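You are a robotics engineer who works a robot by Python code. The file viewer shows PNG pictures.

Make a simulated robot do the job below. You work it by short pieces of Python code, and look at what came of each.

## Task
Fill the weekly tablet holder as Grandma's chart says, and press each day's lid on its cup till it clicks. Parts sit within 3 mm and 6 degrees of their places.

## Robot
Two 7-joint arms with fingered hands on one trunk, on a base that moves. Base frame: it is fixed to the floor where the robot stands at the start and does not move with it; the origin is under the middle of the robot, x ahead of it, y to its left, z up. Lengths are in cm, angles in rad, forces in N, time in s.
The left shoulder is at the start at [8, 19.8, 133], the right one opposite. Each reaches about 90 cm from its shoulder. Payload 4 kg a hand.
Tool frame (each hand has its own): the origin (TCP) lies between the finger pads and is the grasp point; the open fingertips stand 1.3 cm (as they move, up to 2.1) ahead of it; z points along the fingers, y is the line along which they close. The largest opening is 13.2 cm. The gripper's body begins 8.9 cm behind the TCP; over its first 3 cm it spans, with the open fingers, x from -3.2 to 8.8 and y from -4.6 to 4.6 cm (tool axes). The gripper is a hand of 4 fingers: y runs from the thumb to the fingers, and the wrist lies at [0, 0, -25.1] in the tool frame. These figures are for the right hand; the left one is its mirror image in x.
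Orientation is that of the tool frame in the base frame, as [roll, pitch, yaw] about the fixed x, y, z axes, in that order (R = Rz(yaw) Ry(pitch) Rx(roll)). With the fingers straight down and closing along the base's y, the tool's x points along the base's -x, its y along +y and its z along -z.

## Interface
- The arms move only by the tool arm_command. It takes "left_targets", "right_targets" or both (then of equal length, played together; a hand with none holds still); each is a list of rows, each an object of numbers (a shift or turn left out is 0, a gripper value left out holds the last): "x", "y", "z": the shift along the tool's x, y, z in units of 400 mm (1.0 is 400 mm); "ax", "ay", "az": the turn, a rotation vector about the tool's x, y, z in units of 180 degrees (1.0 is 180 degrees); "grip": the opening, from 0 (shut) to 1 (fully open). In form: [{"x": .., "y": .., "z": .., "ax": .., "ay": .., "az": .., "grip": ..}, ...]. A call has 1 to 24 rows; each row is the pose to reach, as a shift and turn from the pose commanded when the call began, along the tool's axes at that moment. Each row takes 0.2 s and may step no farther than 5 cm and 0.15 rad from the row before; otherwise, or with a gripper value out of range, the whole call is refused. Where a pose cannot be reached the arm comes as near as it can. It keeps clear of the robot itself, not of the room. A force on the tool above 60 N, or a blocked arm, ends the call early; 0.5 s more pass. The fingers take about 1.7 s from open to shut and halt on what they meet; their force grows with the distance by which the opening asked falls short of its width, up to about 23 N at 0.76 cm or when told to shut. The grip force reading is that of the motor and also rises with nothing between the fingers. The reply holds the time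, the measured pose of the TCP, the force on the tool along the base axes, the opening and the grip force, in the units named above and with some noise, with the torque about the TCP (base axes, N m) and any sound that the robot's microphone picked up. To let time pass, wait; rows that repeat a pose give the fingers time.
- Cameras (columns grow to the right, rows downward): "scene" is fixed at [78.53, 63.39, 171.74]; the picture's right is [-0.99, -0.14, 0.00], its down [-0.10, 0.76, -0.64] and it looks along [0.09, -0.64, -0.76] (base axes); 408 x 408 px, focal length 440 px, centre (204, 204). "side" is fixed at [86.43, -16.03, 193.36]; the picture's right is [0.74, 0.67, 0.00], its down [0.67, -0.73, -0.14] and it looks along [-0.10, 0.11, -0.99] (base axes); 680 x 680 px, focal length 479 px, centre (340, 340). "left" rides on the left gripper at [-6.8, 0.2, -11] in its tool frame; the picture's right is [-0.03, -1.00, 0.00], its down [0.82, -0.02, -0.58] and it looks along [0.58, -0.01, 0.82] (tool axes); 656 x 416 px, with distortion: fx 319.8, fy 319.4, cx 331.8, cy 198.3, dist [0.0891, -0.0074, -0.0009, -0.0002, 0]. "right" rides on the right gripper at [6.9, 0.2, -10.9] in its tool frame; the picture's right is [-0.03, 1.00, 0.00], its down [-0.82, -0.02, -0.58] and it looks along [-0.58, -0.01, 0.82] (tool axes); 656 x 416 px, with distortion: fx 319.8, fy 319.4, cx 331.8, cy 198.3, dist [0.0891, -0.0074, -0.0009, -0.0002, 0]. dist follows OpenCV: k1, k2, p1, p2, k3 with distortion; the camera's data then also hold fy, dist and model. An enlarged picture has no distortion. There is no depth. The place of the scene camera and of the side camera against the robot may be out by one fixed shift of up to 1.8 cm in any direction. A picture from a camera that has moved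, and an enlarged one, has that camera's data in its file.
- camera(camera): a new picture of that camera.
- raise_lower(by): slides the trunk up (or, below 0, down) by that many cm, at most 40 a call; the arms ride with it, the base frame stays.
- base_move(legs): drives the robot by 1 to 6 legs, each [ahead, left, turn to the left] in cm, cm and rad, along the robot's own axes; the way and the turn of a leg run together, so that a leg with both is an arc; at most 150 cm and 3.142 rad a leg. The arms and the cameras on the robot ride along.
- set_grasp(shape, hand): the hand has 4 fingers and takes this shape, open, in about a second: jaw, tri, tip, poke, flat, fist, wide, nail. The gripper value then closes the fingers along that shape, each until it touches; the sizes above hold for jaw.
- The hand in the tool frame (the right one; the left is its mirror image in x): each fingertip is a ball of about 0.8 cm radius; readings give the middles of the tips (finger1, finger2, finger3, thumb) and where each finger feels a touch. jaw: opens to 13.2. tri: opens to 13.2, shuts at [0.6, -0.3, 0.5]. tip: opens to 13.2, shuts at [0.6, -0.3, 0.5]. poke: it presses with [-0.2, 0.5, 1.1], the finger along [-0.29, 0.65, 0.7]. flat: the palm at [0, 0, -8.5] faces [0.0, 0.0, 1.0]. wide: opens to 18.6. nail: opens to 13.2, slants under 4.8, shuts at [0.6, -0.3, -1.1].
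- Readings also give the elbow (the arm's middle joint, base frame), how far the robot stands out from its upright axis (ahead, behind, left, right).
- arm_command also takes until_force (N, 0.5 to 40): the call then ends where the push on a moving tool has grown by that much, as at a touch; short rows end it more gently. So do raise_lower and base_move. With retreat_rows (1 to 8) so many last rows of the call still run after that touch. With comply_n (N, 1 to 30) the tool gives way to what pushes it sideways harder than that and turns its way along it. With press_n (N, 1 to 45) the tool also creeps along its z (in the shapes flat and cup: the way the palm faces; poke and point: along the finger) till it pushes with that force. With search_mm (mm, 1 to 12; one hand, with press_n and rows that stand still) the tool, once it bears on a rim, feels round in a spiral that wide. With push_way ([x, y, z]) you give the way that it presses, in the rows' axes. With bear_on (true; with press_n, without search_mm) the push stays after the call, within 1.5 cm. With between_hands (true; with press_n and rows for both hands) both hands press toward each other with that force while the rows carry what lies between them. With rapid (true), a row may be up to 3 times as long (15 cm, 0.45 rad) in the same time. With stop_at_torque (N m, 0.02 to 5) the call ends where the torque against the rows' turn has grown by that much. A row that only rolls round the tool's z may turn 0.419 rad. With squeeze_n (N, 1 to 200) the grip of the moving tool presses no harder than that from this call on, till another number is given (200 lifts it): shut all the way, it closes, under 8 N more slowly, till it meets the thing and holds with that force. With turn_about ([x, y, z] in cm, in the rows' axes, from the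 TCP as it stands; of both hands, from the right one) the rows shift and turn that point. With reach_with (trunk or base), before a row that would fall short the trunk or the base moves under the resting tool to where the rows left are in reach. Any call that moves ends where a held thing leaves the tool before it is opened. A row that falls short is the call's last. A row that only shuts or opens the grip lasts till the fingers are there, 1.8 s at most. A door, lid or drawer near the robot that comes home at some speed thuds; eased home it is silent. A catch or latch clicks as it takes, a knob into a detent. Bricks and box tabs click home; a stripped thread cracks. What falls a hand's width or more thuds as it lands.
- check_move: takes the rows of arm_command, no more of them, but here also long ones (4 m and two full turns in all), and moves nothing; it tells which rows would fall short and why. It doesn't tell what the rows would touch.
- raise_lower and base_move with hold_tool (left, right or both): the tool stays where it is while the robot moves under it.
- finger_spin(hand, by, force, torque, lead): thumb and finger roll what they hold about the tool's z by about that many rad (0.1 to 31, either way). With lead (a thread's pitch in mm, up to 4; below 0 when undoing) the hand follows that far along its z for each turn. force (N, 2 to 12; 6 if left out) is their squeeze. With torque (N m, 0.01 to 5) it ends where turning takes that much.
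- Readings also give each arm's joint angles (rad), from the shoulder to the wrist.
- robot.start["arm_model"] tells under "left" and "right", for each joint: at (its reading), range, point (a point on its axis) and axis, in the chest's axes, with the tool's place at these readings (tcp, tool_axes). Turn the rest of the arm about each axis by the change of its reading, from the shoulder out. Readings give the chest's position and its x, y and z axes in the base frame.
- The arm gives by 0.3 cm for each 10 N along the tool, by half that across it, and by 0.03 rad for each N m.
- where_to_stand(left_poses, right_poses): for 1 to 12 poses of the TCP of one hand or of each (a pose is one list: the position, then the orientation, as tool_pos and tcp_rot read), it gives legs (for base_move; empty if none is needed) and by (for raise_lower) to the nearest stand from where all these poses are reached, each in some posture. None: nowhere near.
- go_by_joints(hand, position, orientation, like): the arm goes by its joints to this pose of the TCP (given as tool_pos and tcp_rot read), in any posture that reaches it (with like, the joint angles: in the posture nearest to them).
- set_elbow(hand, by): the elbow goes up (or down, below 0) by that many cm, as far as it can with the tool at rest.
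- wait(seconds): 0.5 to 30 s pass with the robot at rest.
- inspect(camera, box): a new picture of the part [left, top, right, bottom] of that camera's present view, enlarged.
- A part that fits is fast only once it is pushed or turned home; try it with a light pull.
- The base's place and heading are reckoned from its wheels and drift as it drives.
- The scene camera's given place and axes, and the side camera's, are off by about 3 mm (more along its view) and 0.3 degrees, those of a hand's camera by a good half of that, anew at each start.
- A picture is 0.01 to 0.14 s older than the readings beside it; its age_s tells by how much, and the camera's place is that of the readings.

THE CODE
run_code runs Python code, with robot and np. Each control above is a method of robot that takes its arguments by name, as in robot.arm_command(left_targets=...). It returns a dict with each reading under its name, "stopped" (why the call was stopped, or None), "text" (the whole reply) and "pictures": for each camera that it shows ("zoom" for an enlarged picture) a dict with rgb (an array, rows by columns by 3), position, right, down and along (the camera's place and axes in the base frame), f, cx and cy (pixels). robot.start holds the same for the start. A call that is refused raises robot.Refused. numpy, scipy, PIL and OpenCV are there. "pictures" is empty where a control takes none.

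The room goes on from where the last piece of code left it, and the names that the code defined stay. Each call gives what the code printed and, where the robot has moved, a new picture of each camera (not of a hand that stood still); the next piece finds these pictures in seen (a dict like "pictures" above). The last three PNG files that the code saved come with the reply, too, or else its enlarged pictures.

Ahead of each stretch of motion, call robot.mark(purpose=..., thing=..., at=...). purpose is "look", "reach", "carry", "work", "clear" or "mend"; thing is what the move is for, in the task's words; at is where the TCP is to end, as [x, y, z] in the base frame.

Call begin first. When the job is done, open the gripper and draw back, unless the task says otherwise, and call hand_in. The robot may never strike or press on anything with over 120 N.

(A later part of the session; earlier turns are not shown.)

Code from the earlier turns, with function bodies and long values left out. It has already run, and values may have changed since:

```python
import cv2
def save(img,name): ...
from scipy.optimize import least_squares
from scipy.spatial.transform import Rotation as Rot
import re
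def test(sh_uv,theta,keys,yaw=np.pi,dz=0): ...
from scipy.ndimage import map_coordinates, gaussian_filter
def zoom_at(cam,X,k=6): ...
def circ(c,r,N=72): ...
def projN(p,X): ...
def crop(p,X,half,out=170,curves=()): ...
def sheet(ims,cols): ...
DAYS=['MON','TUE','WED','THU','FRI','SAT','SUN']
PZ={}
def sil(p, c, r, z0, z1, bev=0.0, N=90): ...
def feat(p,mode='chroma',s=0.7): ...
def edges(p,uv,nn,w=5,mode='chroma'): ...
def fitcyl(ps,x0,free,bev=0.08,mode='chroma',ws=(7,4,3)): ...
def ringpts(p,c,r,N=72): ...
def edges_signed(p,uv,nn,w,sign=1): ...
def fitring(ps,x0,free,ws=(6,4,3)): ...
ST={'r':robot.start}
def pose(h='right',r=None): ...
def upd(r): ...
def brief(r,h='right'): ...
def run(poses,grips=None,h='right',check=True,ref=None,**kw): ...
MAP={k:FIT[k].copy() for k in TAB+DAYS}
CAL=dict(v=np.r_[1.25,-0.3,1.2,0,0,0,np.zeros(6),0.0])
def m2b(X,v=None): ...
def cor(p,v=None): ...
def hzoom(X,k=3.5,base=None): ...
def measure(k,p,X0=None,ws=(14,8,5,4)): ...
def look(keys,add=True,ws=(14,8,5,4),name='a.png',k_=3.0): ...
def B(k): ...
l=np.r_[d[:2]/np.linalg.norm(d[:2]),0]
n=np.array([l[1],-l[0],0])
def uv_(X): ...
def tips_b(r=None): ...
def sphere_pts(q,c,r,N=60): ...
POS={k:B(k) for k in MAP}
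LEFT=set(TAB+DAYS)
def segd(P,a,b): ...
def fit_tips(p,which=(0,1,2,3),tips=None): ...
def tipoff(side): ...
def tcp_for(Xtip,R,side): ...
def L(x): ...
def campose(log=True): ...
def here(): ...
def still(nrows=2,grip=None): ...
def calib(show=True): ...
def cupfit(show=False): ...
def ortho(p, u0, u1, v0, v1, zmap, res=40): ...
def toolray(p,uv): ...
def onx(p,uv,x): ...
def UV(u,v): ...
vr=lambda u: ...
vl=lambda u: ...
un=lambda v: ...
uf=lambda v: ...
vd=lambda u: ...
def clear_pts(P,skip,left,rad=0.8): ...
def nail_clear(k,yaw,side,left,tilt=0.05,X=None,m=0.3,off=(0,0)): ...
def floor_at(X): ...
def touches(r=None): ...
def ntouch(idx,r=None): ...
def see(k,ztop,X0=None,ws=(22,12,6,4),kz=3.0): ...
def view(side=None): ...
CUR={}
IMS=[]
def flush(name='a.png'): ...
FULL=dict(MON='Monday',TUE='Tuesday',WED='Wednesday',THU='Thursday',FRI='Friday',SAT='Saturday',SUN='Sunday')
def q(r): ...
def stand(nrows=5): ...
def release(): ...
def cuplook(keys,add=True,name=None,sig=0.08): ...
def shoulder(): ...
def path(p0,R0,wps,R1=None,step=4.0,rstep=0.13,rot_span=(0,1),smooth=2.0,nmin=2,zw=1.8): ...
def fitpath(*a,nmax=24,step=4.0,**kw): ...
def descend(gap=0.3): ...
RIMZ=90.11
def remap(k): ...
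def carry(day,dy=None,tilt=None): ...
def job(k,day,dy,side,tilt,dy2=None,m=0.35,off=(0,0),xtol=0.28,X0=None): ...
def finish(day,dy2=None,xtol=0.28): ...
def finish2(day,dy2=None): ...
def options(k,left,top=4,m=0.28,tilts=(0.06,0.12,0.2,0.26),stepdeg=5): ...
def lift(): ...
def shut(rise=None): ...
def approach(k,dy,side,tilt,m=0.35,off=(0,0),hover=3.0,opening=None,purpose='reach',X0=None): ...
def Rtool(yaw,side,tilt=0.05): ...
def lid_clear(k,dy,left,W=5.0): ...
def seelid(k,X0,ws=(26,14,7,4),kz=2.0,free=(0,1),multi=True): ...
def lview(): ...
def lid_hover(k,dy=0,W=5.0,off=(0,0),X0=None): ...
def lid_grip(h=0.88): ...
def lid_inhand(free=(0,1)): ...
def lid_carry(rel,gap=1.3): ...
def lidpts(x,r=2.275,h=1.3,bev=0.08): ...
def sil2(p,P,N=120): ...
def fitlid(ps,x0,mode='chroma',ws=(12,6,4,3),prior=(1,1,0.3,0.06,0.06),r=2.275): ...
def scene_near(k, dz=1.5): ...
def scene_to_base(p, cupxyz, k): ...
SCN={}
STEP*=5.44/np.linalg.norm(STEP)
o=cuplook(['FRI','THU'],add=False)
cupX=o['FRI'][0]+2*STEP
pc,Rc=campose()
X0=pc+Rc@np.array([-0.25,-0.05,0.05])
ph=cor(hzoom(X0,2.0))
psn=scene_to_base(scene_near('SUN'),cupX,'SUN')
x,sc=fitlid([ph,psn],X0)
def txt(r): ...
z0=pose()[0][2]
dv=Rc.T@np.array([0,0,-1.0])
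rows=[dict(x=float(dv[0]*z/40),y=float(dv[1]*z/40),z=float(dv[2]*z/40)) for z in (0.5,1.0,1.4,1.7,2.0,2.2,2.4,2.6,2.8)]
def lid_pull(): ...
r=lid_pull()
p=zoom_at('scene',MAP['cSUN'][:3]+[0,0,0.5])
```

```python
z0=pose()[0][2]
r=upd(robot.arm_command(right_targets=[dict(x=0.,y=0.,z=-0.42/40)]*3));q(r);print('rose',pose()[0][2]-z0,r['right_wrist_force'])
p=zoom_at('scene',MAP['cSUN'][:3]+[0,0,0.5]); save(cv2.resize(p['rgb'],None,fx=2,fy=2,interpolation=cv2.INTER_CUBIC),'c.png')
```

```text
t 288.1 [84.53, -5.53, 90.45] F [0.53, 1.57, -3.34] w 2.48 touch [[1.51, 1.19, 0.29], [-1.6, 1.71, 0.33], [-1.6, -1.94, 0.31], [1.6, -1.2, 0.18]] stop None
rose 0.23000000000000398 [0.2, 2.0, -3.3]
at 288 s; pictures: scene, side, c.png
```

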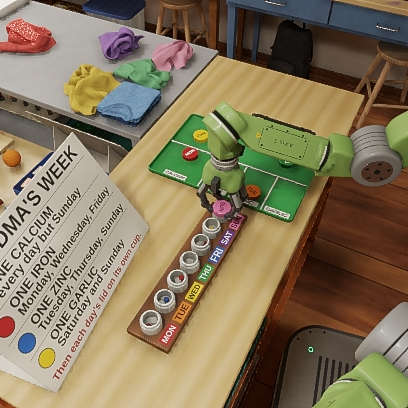

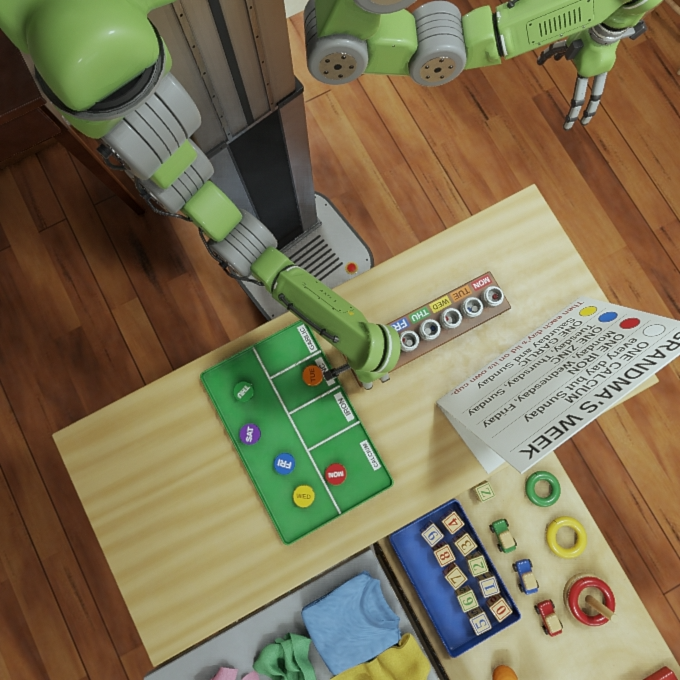

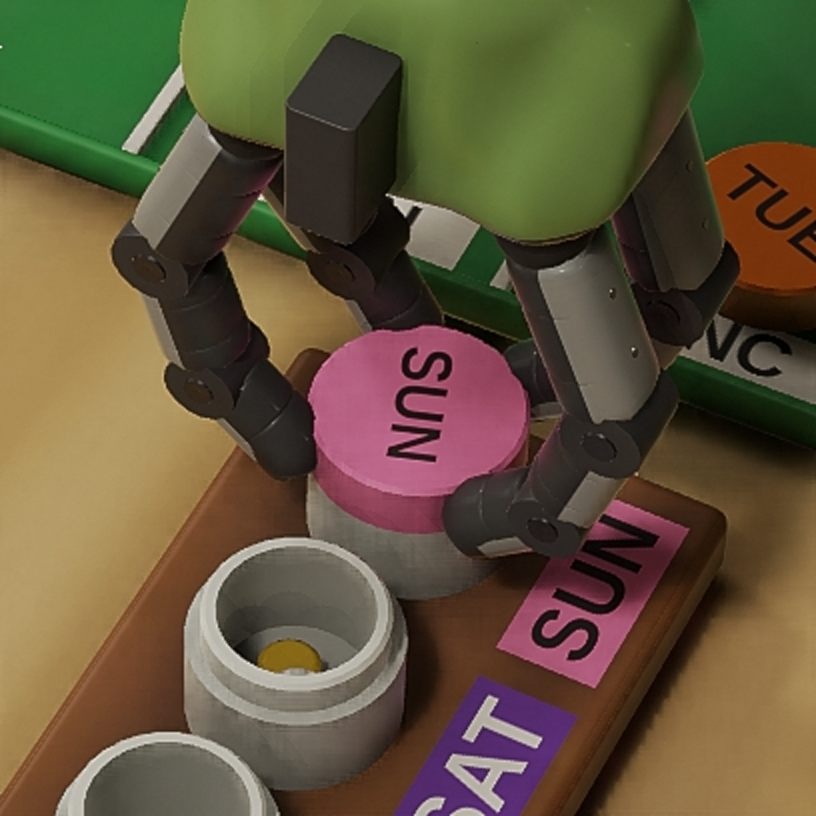

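```python
def lid_release(dz=0.15):
    k=CUR['k'];robot.mark(purpose='clear',thing=f"{FULL[k]}'s lid",at=L(pose()[0]))
    rows=[dict(x=0.,y=0.,z=dz/40),dict(x=0.,y=0.,z=dz/40,grip=5.0/13.2),dict(x=0.,y=0.,z=dz/40,grip=5.0/13.2)]
    r=upd(robot.arm_command(right_targets=rows));q(r);LEFT.discard(k);ON.append(k)
    if r['right_grip_width']<4.3: r=upd(robot.arm_command(right_targets=still(1,5.0/13.2)));q(r)
ON=[]
def holder_check(keys):
    out={}
    for kk in keys:
        p=zoom_at('scene',MAP['c'+kk][:3]);x,e=fitring([p],[*SCN[kk],1.6],[0,1],ws=(8,4,3))
        p2=zoom_at('side',MAP['c'+kk][:3]);x2,e2=fitring([p2],MAP['c'+kk][:4],[0,1],ws=(8,4,3))
        print('  holder',kk,'scene',x[:2]-SCN[kk][:2],round(e,2),'side',x2[:2]-MAP['c'+kk][:2],round(e2,2))
        if e<0.3: SCN[kk]=x[:3]
def lid_align(refs):
    k=CUR['k'];i=DAYS.index(k);o=cuplook(refs,add=False);c=[(v[0]+(i-DAYS.index(a))*STEP,v[1]) for a,v in o.items() if v[1]>0.75]
    if not c: print('  no reference cup');return None
    cupX=c[0][0] if len(c)==1 else 0.7*c[0][0]+0.3*c[1][0]
    return lid_against(cupX)
def lid_against(cupX):
    k=CUR['k'];pc,Rc=campose();X0=pc+Rc@np.array([CUR['rel'][0],CUR['rel'][1],CUR['ztop']-0.12])
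    ph=cor(hzoom(X0,2.0));psn=scene_to_base(scene_near(k),cupX,k)
    x,sc=fitlid([ph,psn],X0);e=x[:3]-cupX
    print('  lid against the cup (u,v)',uv_(e),'top over rim',round(e[2],2),'tilt',np.degrees(x[3:]),'score',round(sc,2),'in hand',Rc.T@(x[:3]-pc))
    for p in (ph,psn):
        d=np.linalg.norm(x[:3]-p['position']);IMS.append(crop(p,x[:3],3.6*p['f']/d,260,[np.repeat(sil2(p,lidpts(x))[2],1,0)]))
    CUR['err']=e;return e,sc
def lid_fetch(k,dy=0,W=5.0,off=(0,0),X0=None):
    print(k)
    if not lid_hover(k,dy,W,off,X0): print('STOP at hover');return False
    holder_check([k])
    if not lid_grip(0.95): print('STOP at grip');return False
    ft=np.array(ST['r']['right_fingertips']);yn=(ft[0,1]-ft[3,1])/2;yf=(ft[1,1]-ft[2,1])/2
    CUR['rel']=np.array([(yn**2-yf**2)/7.2*0.85,np.mean(ft[:,1])]);print('  lid by the fingers',CUR['rel'])
    CUR['ztop']=0.08
    if not lid_carry(CUR['rel'],gap=0.9): print('STOP in carry');return False
    return True
lid_release(0.2)
if lid_fetch('SAT',0): lid_align(['THU','WED'])
flush()
```

```text
t 289.8 [84.63, -5.55, 90.19] F [0.21, 0.21, -0.5] w 5.04 touch None stop None
SAT
  t 292.7 [76.61, -33.82, 89.76] F [0.7, -0.2, 0.4] w 4.99 touch None stop None
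  seen SAT [ 76.66 -33.55  86.81] off [-0.02  0.11] score 1.0
  holder SAT scene [ 0.02 -0.03] 0.15 side [ 0.02 -0.03] 0.09
  t 294.4 [76.67, -33.64, 86.87] F [0.1, -0.3, 4.2] w 4.97 touch [None, [-1.75, 3.46, 1.45], [-1.76, -3.35, 1.47], None] stop None
  t 296.3 [76.65, -33.57, 86.83] F [-0.28, 0.11, 3.34] w 2.56 touch [[1.52, 1.51, 0.28], [-1.51, 1.79, 0.26], [-1.5, -1.59, 0.33], [1.7, -1.29, 0.29]] stop None
  squeeze 23.3 [[1.85, 1.8, 0.41], [-1.79, 2.1, 0.49], [-1.76, -2.0, 0.43], [1.98, -1.64, 0.36]]
  lid top in tool z 0.03
  lid by the fingers [-0.15  0.07]
  t 300.4 [86.4, -0.47, 92.45] F [0.3, -0.7, 0.7] w 2.48 touch [[1.61, 1.44, 0.25], [-1.46, 1.78, 0.27], [-1.7, -1.6, 0.24], [1.71, -1.27, 0.36]] stop None
  squeeze 22.8 [[1.85, 1.8, 0.41], [-1.79, 2.1, 0.49], [-1.76, -1.93, 0.37], [1.98, -1.64, 0.36]] rows 14
  cup THU [90.4  10.16 90.02] off [ 0.17  0.19 -0.23] score 1.0
  cup WED [92.26 15.33 90.02] off [ 0.19  0.25 -0.24] score 1.0
  lid against the cup (u,v) [-0.1  -0.27] top over rim 2.53 tilt [ 1.22 -0.71] score 0.83 in hand [-0.02  0.02 -0.1 ]
at 300 s; pictures: scene, right, side, a.png
```

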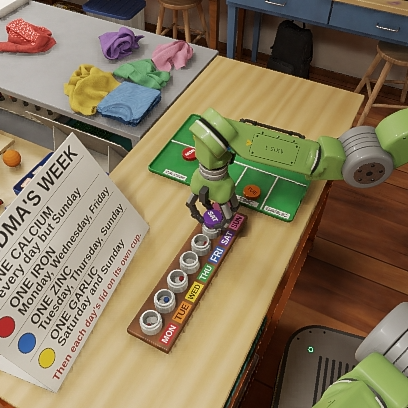

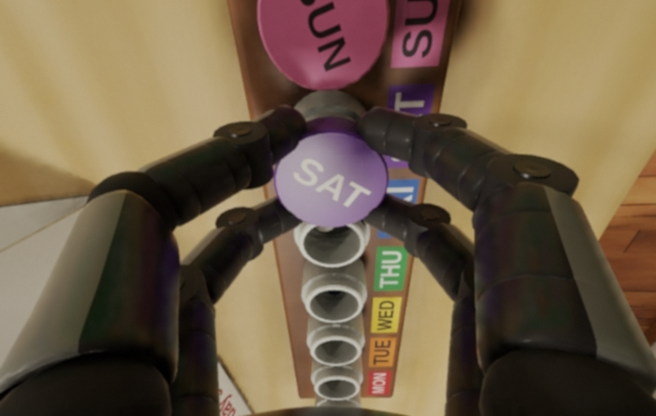

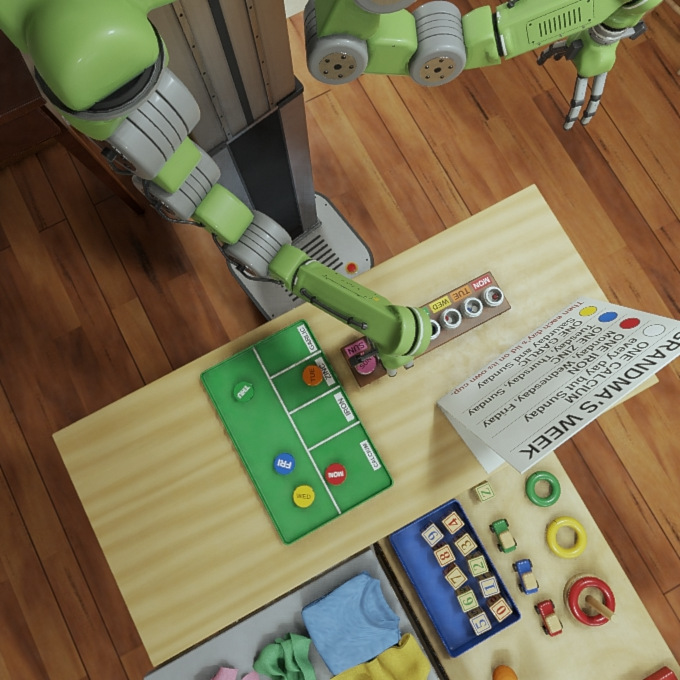

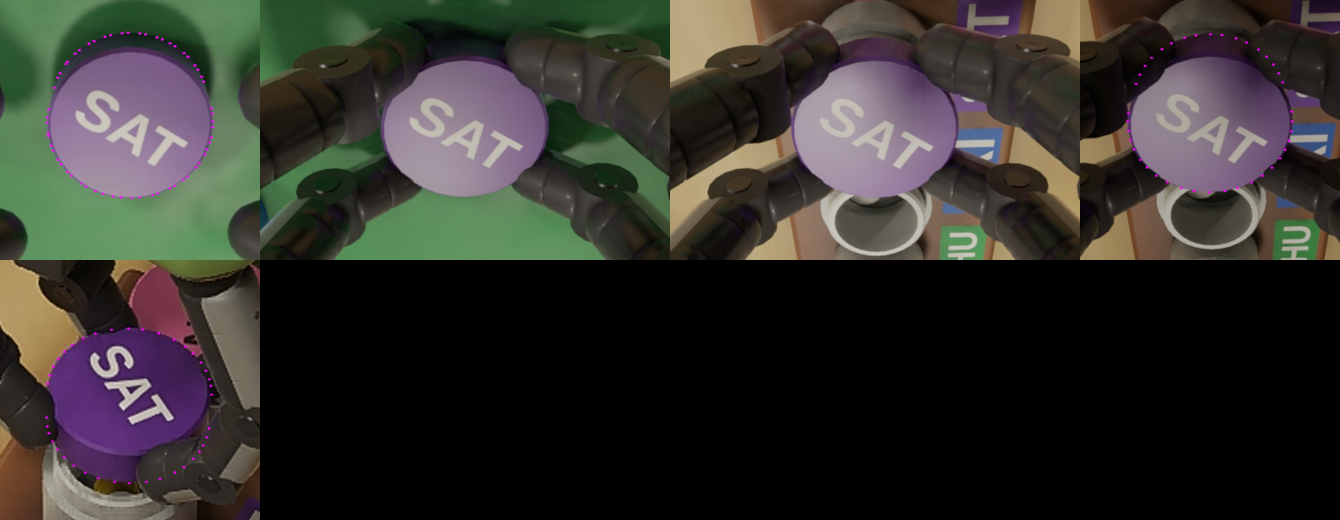

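```python
def seated_ref(kn,ztop):
    X0=np.r_[POS['c'+kn][:2]+[0.1,0.1],ztop];p=hzoom(X0,2.0);q_=cor(p);c=[]
    for dv in (-0.25,0,0.25):
        x=np.r_[X0+l*dv,2.275]
        for w in (14,7,4):
            uv,nn=ringpts(q_,x[:3]-[0,0,0.08],2.275);e,g=edges(q_,uv,nn,w,'chroma');ins=(uv[:,0]>6)&(uv[:,0]<650)&(uv[:,1]>6)&(uv[:,1]<410);g=np.clip(g/np.percentile(g[ins],50),0,1)*ins
            def f(y):
                uv,nn=ringpts(q_,np.r_[y[:2],y[2]-0.08],2.275);return np.r_[((uv-e)*nn).sum(1)*g,(y[2]-ztop)/0.1]
            o=least_squares(f,x[:3],loss='cauchy',f_scale=1.0,x_scale=0.05);x[:3]=o.x
        c.append((np.sum((np.abs(o.fun[:-1])<1.2)&(g>0.5))/72,x[:3].copy()))
    sc,X=max(c,key=lambda a:a[0]);d=np.linalg.norm(X-q_['position'])
    IMS.append(crop(q_,X,4.2*q_['f']/d,260,[circ(X-[0,0,0.08],2.275,144)]));print('  seated lid',kn,X,'score',round(sc,2));return X,sc
X,sc=seated_ref('SUN',90.35);print('gives the cup at',X-STEP,' open cups gave',np.array([90.4,10.16,90.02])+2*STEP)
def lid_press():
    k=CUR['k'];e=CUR['err'];pc,Rc=campose()
    drop=e[2]-1.3-0.15
    robot.mark(purpose='work',thing=f"press {FULL[k]}'s lid on its cup",at=L(pc-[e[0],e[1],e[2]-0.28]))
    z0=pose()[0][2]
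    ps=[(pc-[e[0]*a,e[1]*a,drop*b],Rc) for a,b in ((0.8,0.3),(1,0.7),(1,1))]
    r=run(ps,ref=(pc,Rc));q(r)
    r=upd(robot.arm_command(right_targets=still(10),press_n=15));q(r)
    left_=e[2]-(z0-pose()[0][2]);snap='snap' in r['text'];print('  snap',snap,'lid top over rim about',round(left_,2),'force',r['right_wrist_force'])
    IMS.append(lview());return snap,left_
def lid_pull(c=0.057):
    r=ST['r'];F=r['right_wrist_force'][2];z0=pose()[0][2];up=c*(F+2.0)
    r=upd(robot.arm_command(right_targets=[dict(x=0.,y=0.,z=-up*a/40) for a in (0.5,0.9,1,1,1)]));q(r)
    print('  pull: asked up',round(up,2),'hand rose',round(pose()[0][2]-z0,2),'force',r.get('right_mean force'),r['right_wrist_force']);return r['right_wrist_force'][2],pose()[0][2]-z0
snap,left_=lid_press()
if snap: lid_pull()
flush('a.png')
p=zoom_at('scene',MAP['cSAT'][:3]+[0,0,0.5]); save(cv2.resize(p['rgb'],None,fx=1.5,fy=1.5,interpolation=cv2.INTER_CUBIC),'c.png')
```

```text
seated lid SUN [84.84 -5.26 90.53] score 0.57
gives the cup at [86.69 -0.14 90.53]  open cups gave [86.7  -0.07 90.02]
  t 301.5 [86.68, -0.2, 91.35] F [-0.3, 0.2, -0.8] w 2.48 touch [[1.43, 1.45, 0.37], [-1.45, 1.77, 0.29], [-1.52, -1.62, 0.28], [1.61, -1.32, 0.26]] stop None
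  t 304.0 [86.63, -0.14, 90.29] F [-2.96, -2.61, 11.22] w 2.46 touch [[1.6, 1.55, 0.24], [-1.5, 1.73, 0.25], [-1.54, -1.52, 0.28], [1.6, -1.25, 0.23]] stop None heard: snap
  snap True lid top over rim about 0.37 force [-3.8, -3.1, 14.5]
  t 305.5 [86.6, -0.12, 90.39] F [-0.39, -1.4, -3.57] w 2.45 touch [[1.46, 1.5, 0.3], [-1.53, 1.84, 0.3], [-1.54, -1.67, 0.36], [1.62, -1.31, 0.33]] stop None
  pull: asked up 0.94 hand rose 0.1 force [-0.39, -1.4, -3.57] [-0.7, -2.2, -2.9]
at 305 s; pictures: scene, right, side, a.png, c.png
```

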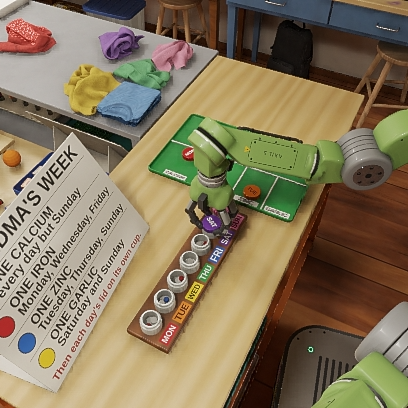

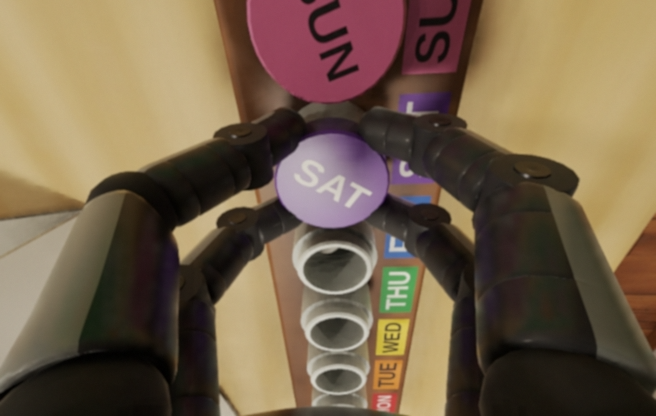

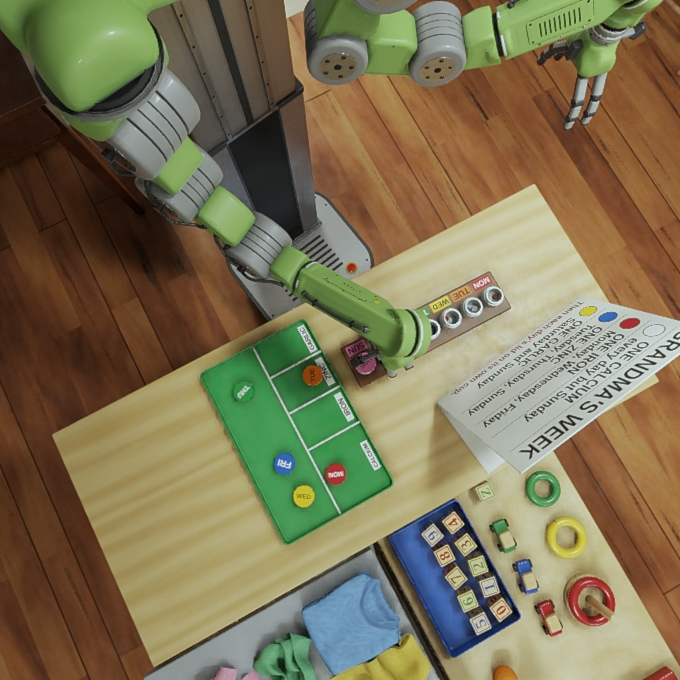

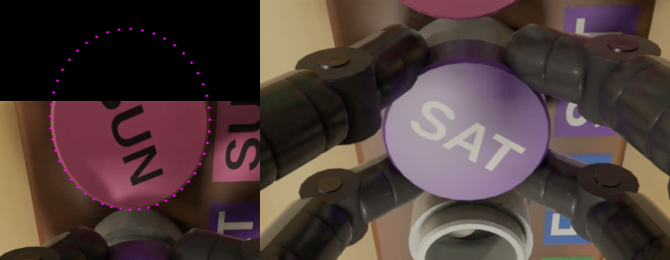

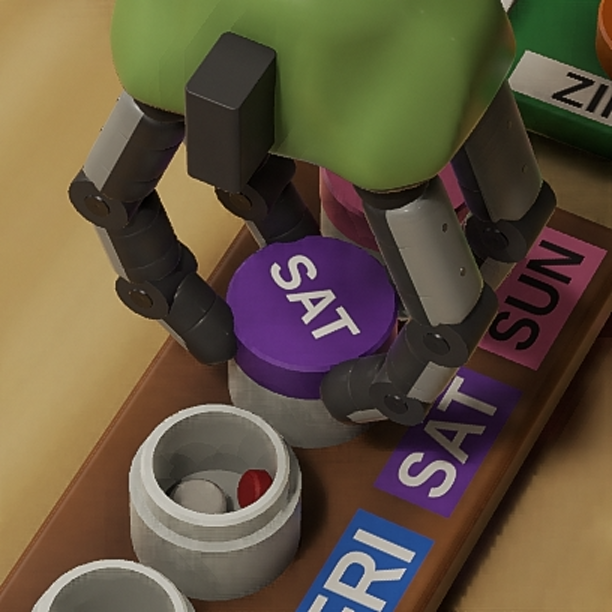

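```python
for kk in DAYS: POS['c'+kk]=POS['c'+kk]+[0.15,0.12,0]
def cupfit(show=False): pass
def lid_align(refs,nb=None):
    k=CUR['k'];i=DAYS.index(k);o=cuplook(refs,add=False) if refs else {}
    c=[(v[0]+(i-DAYS.index(a))*STEP-l*0.04,1.0/abs(i-DAYS.index(a))) for a,v in o.items() if v[1]>0.75]
    zr=np.mean([a[0][2] for a in c]) if c else None
    if nb:
        X,sc=seated_ref(nb,(zr or RIMZ)+0.4)
        if sc>0.4:
            zn=X[2]-0.48;c.append((np.r_[X[:2],zn if zr is None else zr]+(i-DAYS.index(nb))*STEP,0.6))
    if not c: print('  no reference cup');return None
    print('  cup by references',[a[0] for a in c])
    cupX=sum(a*w for a,w in c)/sum(w for a,w in c)
    return lid_against(cupX)
def lid_job(k,refs,nb,dy=0,W=5.0,off=(0,0),X0=None,c=0.057):
    if not lid_fetch(k,dy,W,off,X0): return False
    a=lid_align(refs,nb)
    if a is None or a[1]<0.6 or np.linalg.norm(a[0][:2])>0.5 or not 1.8<a[0][2]<3.0: print('STOP at align');return False
    return lid_home(c)
def lid_home(c=0.057):
    snap,left_=lid_press()
    if not snap: print('STOP no snap');return False
    F,rose=lid_pull(c)
    if F>-0.8: print('STOP at pull');return False
    lid_release(max(0.05,min(rose,0.3)));return True
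lid_release(0.12)
ok=lid_job('FRI',['WED','TUE'],'SAT',c=0.055);flush('a.png')
p=zoom_at('scene',MAP['cFRI'][:3]+[0,0,0.5],k=4); save(cv2.resize(p['rgb'],None,fx=1.5,fy=1.5,interpolation=cv2.INTER_CUBIC),'c.png')
```

```text
t 307.4 [86.56, -0.08, 90.38] F [0.42, 0.18, -0.39] w 4.99 touch None stop None
FRI
  t 311.4 [86.81, -33.15, 89.99] F [-0.3, -0.6, 0.4] w 4.96 touch None stop None
  seen FRI [ 86.53 -33.05  86.81] off [-0.18  0.05] score 0.99
  holder FRI scene [ 0.04 -0.01] 0.16 side [ 0.04 -0.  ] 0.08
  t 312.9 [86.44, -33.25, 86.99] F [-0.1, 0.1, 3.1] w 4.96 touch [[1.76, 3.42, 1.52], None, [-1.91, -3.33, 1.43], None] stop None
  t 314.8 [86.46, -33.28, 86.94] F [0.0, -0.11, 3.39] w 2.32 touch [[1.52, 1.54, 0.49], [-1.55, 1.83, 0.52], [-1.58, -1.75, 0.51], [1.51, -1.18, 0.3]] stop None
  squeeze 22.6 [[1.75, 1.79, 0.45], [-1.77, 2.11, 0.5], [-1.83, -2.13, 0.51], [1.99, -1.43, 0.28]]
  lid top in tool z 0.12
  lid by the fingers [-0.22  0.09]
  t 319.2 [88.28, 4.84, 92.27] F [-0.1, 0.5, 0.2] w 2.37 touch [[1.42, 1.36, 0.35], [-1.65, 1.77, 0.36], [-1.65, -1.87, 0.35], [1.41, -1.32, 0.37]] stop None
  squeeze 16.5 [[1.75, 1.79, 0.45], [-1.83, 2.17, 0.45], [-1.83, -2.13, 0.51], [1.86, -1.49, 0.41]] rows 16
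  cup WED [92.07 15.22 90.1 ] off [-0.15  0.03 -0.16] score 1.0
  cup TUE [93.94 20.41 90.07] off [-0.13  0.12 -0.19] score 1.0
  seated lid SAT [86.54 -0.21 90.63] score 0.56
  cup by references [array([88.36,  4.95, 90.1 ]), array([88.37,  5.03, 90.07]), array([88.39,  4.9 , 90.09])]
  lid against the cup (u,v) [-0.05  0.11] top over rim 2.28 tilt [ 0.36 -0.38] score 0.78 in hand [-0.15 -0.07 -0.02]
  t 320.3 [88.35, 4.69, 91.33] F [0.2, -0.1, 0.2] w 2.38 touch [[1.38, 1.36, 0.34], [-1.65, 1.72, 0.39], [-1.53, -1.83, 0.38], [1.62, -1.26, 0.29]] stop None
  t 322.5 [88.29, 4.78, 90.86] F [-2.77, -2.74, 12.22] w 2.47 touch [[1.57, 1.19, 0.23], [-1.64, 1.61, 0.35], [-1.63, -1.84, 0.42], [1.6, -1.18, 0.24]] stop None
  snap False lid top over rim about 0.87 force [-3.0, -4.0, 13.2]
STOP no snap
at 323 s; pictures: scene, right, side, a.png, c.png
```

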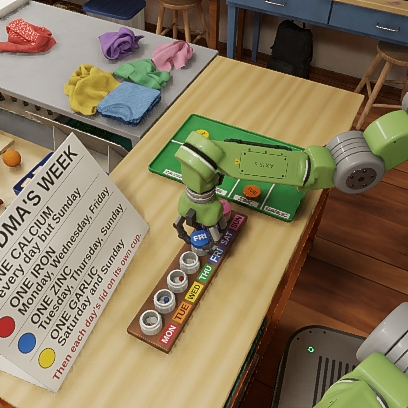

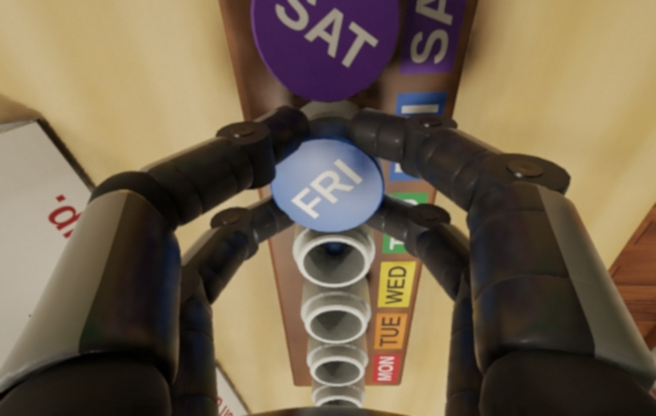

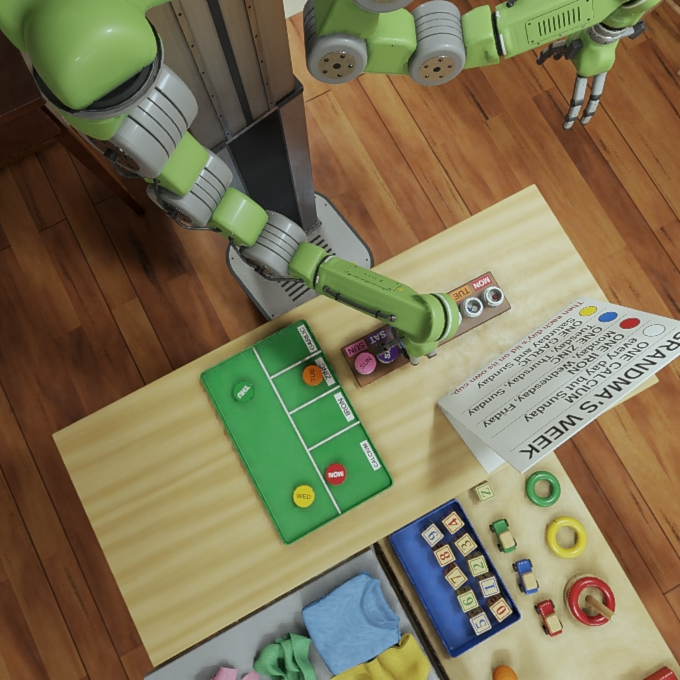

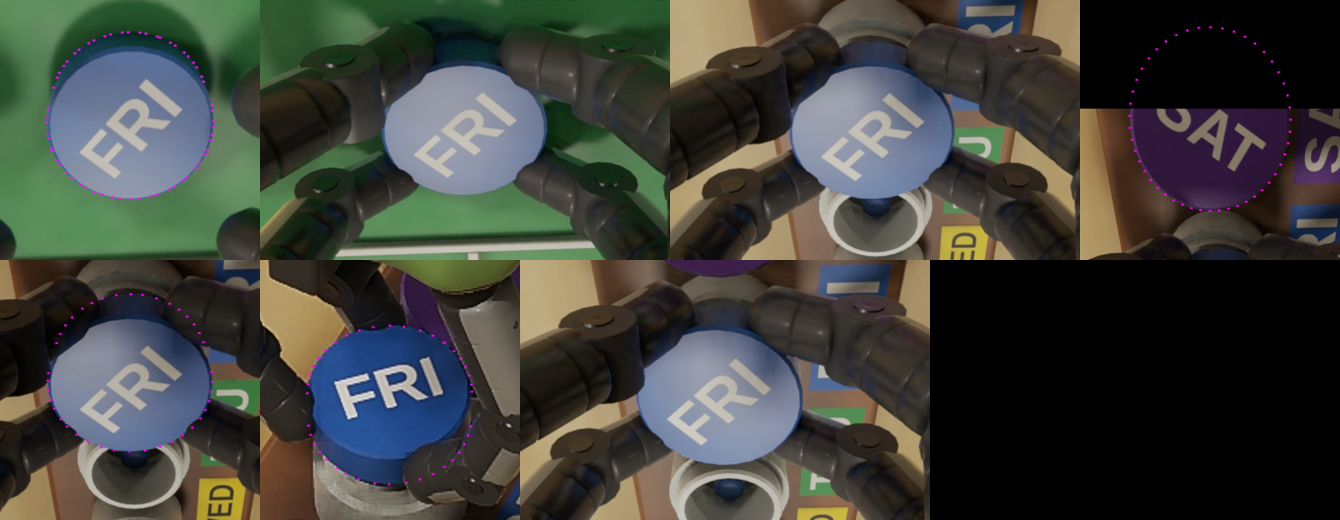

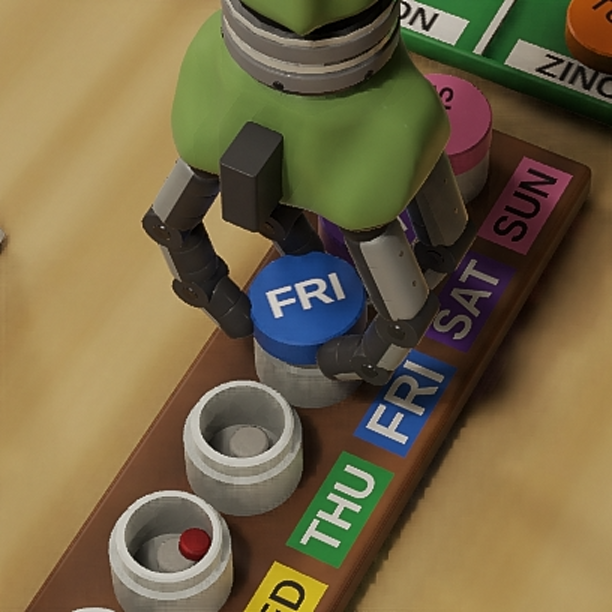

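```python
print(ST['r']['right_torque'],ST['r']['right_tcp_rot'],ST['r']['right_finger_force'])
o=cuplook(['THU','WED'],add=False)
cupX=o['THU'][0]+STEP if o['THU'][1]>0.7 else o['WED'][0]+2*STEP
lid_against(cupX)
flush('a.png')
p=zoom_at('scene',MAP['cFRI'][:3]+[0,0,0.0],k=6); save(cv2.resize(p['rgb'],None,fx=2,fy=2,interpolation=cv2.INTER_CUBIC),'c.png')
```

```text
[0.18, 0.18, 0.09] [-3.14, 0.004, -1.917] 22.8
  cup THU [90.33 10.05 90.13] off [-0.05 -0.04 -0.12] score 1.0
  cup WED [92.19 15.2  90.12] off [-0.04  0.01 -0.14] score 1.0
  lid against the cup (u,v) [ 0.18 -0.01] top over rim 1.15 tilt [1.01 4.5 ] score 0.84 in hand [-0.14 -0.16 -0.3 ]
at 323 s; pictures: a.png, c.png
```

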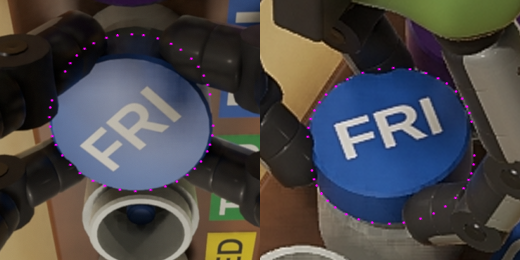

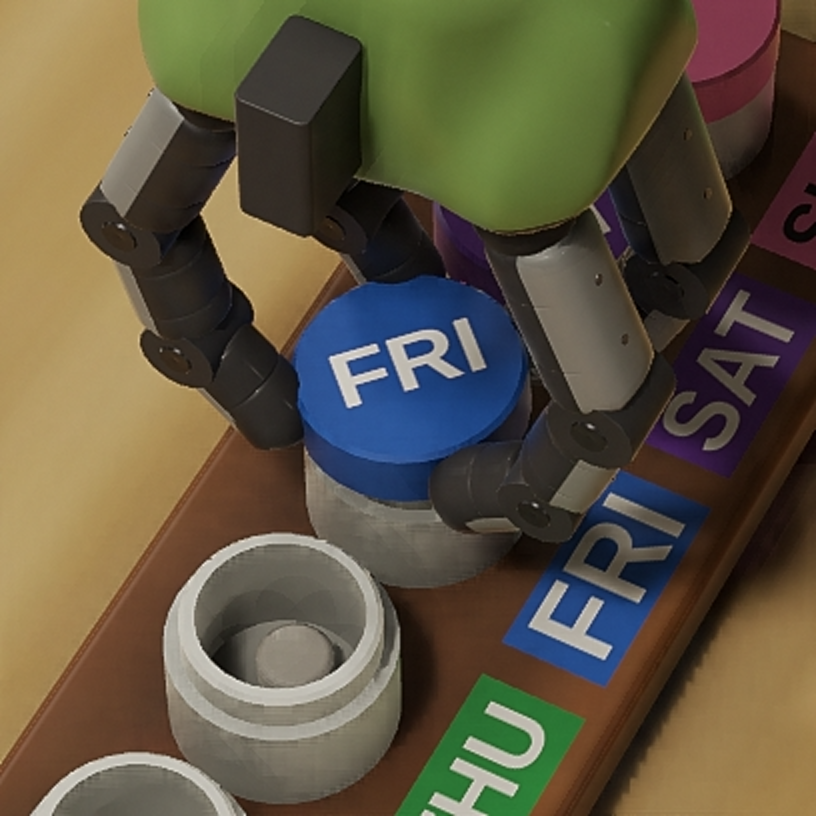

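```python
pc,Rc=campose()
robot.mark(purpose='mend',thing="centre Friday's lid on its cup",at=L(pc-n*0.2))
def shiftrows(ds): return [dict(zip('xyz',[float(a) for a in Rc.T@np.array(d)/40])) for d in ds]
up=np.array([0,0,0.6])
r=upd(robot.arm_command(right_targets=shiftrows([up,up-n*0.12-l*0.04,up-n*0.22-l*0.06,up-n*0.22-l*0.06,up-n*0.22-l*0.06])));q(r);print(r['right_torque'])
o=cuplook(['THU','WED'],add=False)
cupX=o['THU'][0]+STEP if o['THU'][1]>0.7 else o['WED'][0]+2*STEP
CUR['ztop']=-0.15;lid_against(cupX)
flush('a.png')
p=zoom_at('scene',MAP['cFRI'][:3]+[0,0,0.0],k=6); save(cv2.resize(p['rgb'],None,fx=2,fy=2,interpolation=cv2.INTER_CUBIC),'c.png')
```

```text
t 323.6 [88.25, 4.73, 90.86] F [0.91, -0.42, 0.29] w 2.46 touch [[1.53, 1.26, 0.32], [-1.59, 1.69, 0.25], [-1.62, -1.8, 0.39], [1.6, -1.15, 0.26]] stop None
[-0.01, -0.01, 0.03]
  cup THU [90.34  9.96 89.97] off [-0.04 -0.14 -0.28] score 1.0
  cup WED [92.2  15.11 89.96] off [-0.02 -0.09 -0.3 ] score 1.0
  lid against the cup (u,v) [-0.01  0.01] top over rim 0.98 tilt [-0.76  1.84] score 0.84 in hand [-0.17 -0.12 -0.21]
at 324 s; pictures: scene, side, a.png, c.png
```

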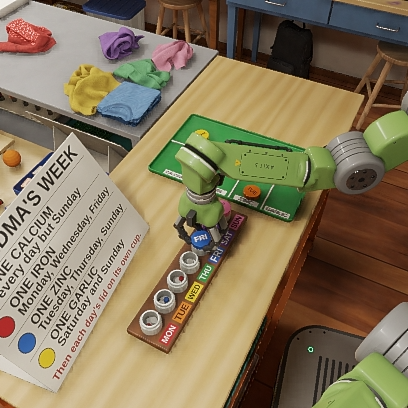

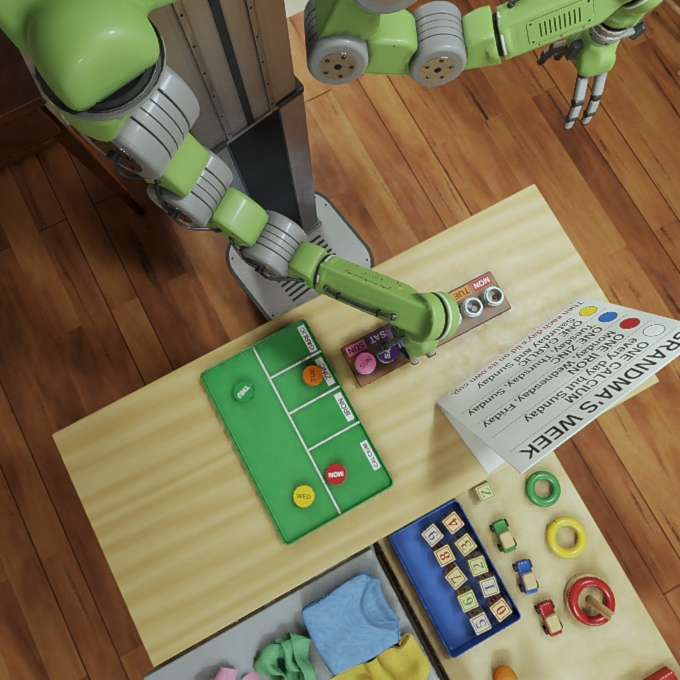

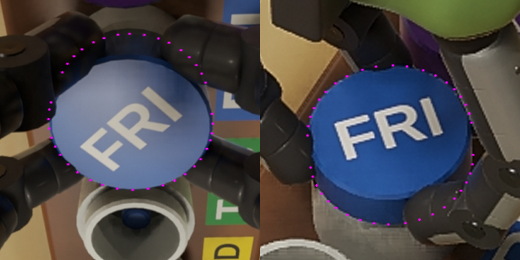

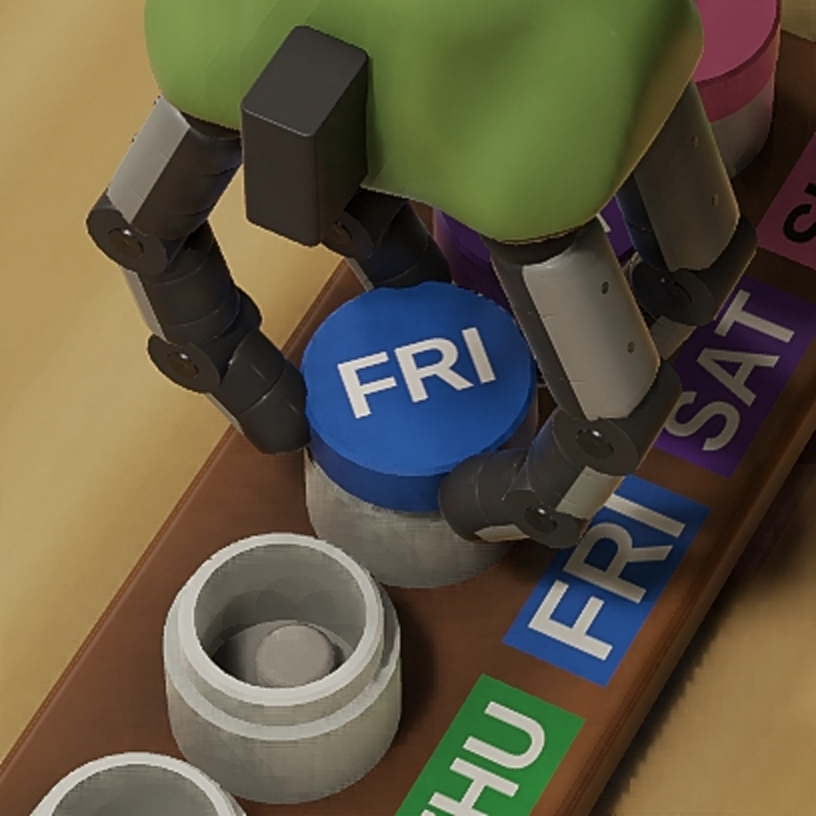

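```python
def lid_push(F=15,rows=9):
    k=CUR['k'];z0=pose()[0][2];top=CUR['err'][2]
    robot.mark(purpose='work',thing=f"press {FULL[k]}'s lid on its cup",at=L(pose()[0]-[0,0,top-0.3]))
    r=upd(robot.arm_command(right_targets=still(rows),press_n=F));q(r)
    left_=top-(z0-pose()[0][2]);snap='snap' in r['text'];print('  snap',snap,'lid top over rim about',round(left_,2),'force',r['right_wrist_force'])
    IMS.append(lview());return snap,left_
snap,left_=lid_push()
if snap:
    F,rose=lid_pull(0.055)
    if F<-0.8: lid_release(max(0.05,min(rose,0.3)))
flush('a.png')
p=zoom_at('scene',MAP['cFRI'][:3]+[0,0,0.0],k=6); save(cv2.resize(p['rgb'],None,fx=2,fy=2,interpolation=cv2.INTER_CUBIC),'c.png')
```

```text
t 325.6 [88.49, 4.59, 90.06] F [-0.37, -2.6, 12.13] w 2.47 touch [[1.42, 1.22, 0.43], [-1.58, 1.73, 0.45], [-1.54, -1.9, 0.37], [1.6, -1.2, 0.21]] stop None heard: snap
  snap True lid top over rim about 0.18 force [-1.9, -3.5, 14.6]
  t 327.1 [88.28, 4.76, 90.31] F [0.4, 0.18, -4.02] w 2.39 touch [[1.49, 1.28, 0.33], [-1.59, 1.63, 0.29], [-1.59, -1.82, 0.34], [1.57, -1.13, 0.21]] stop None
  pull: asked up 0.91 hand rose 0.25 force [0.4, 0.18, -4.02] [0.7, 0.8, -4.5]
  t 328.8 [88.24, 4.67, 90.12] F [-0.2, 0.21, -0.28] w 5.1 touch None stop None
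at 329 s; pictures: scene, right, side, a.png, c.png
```

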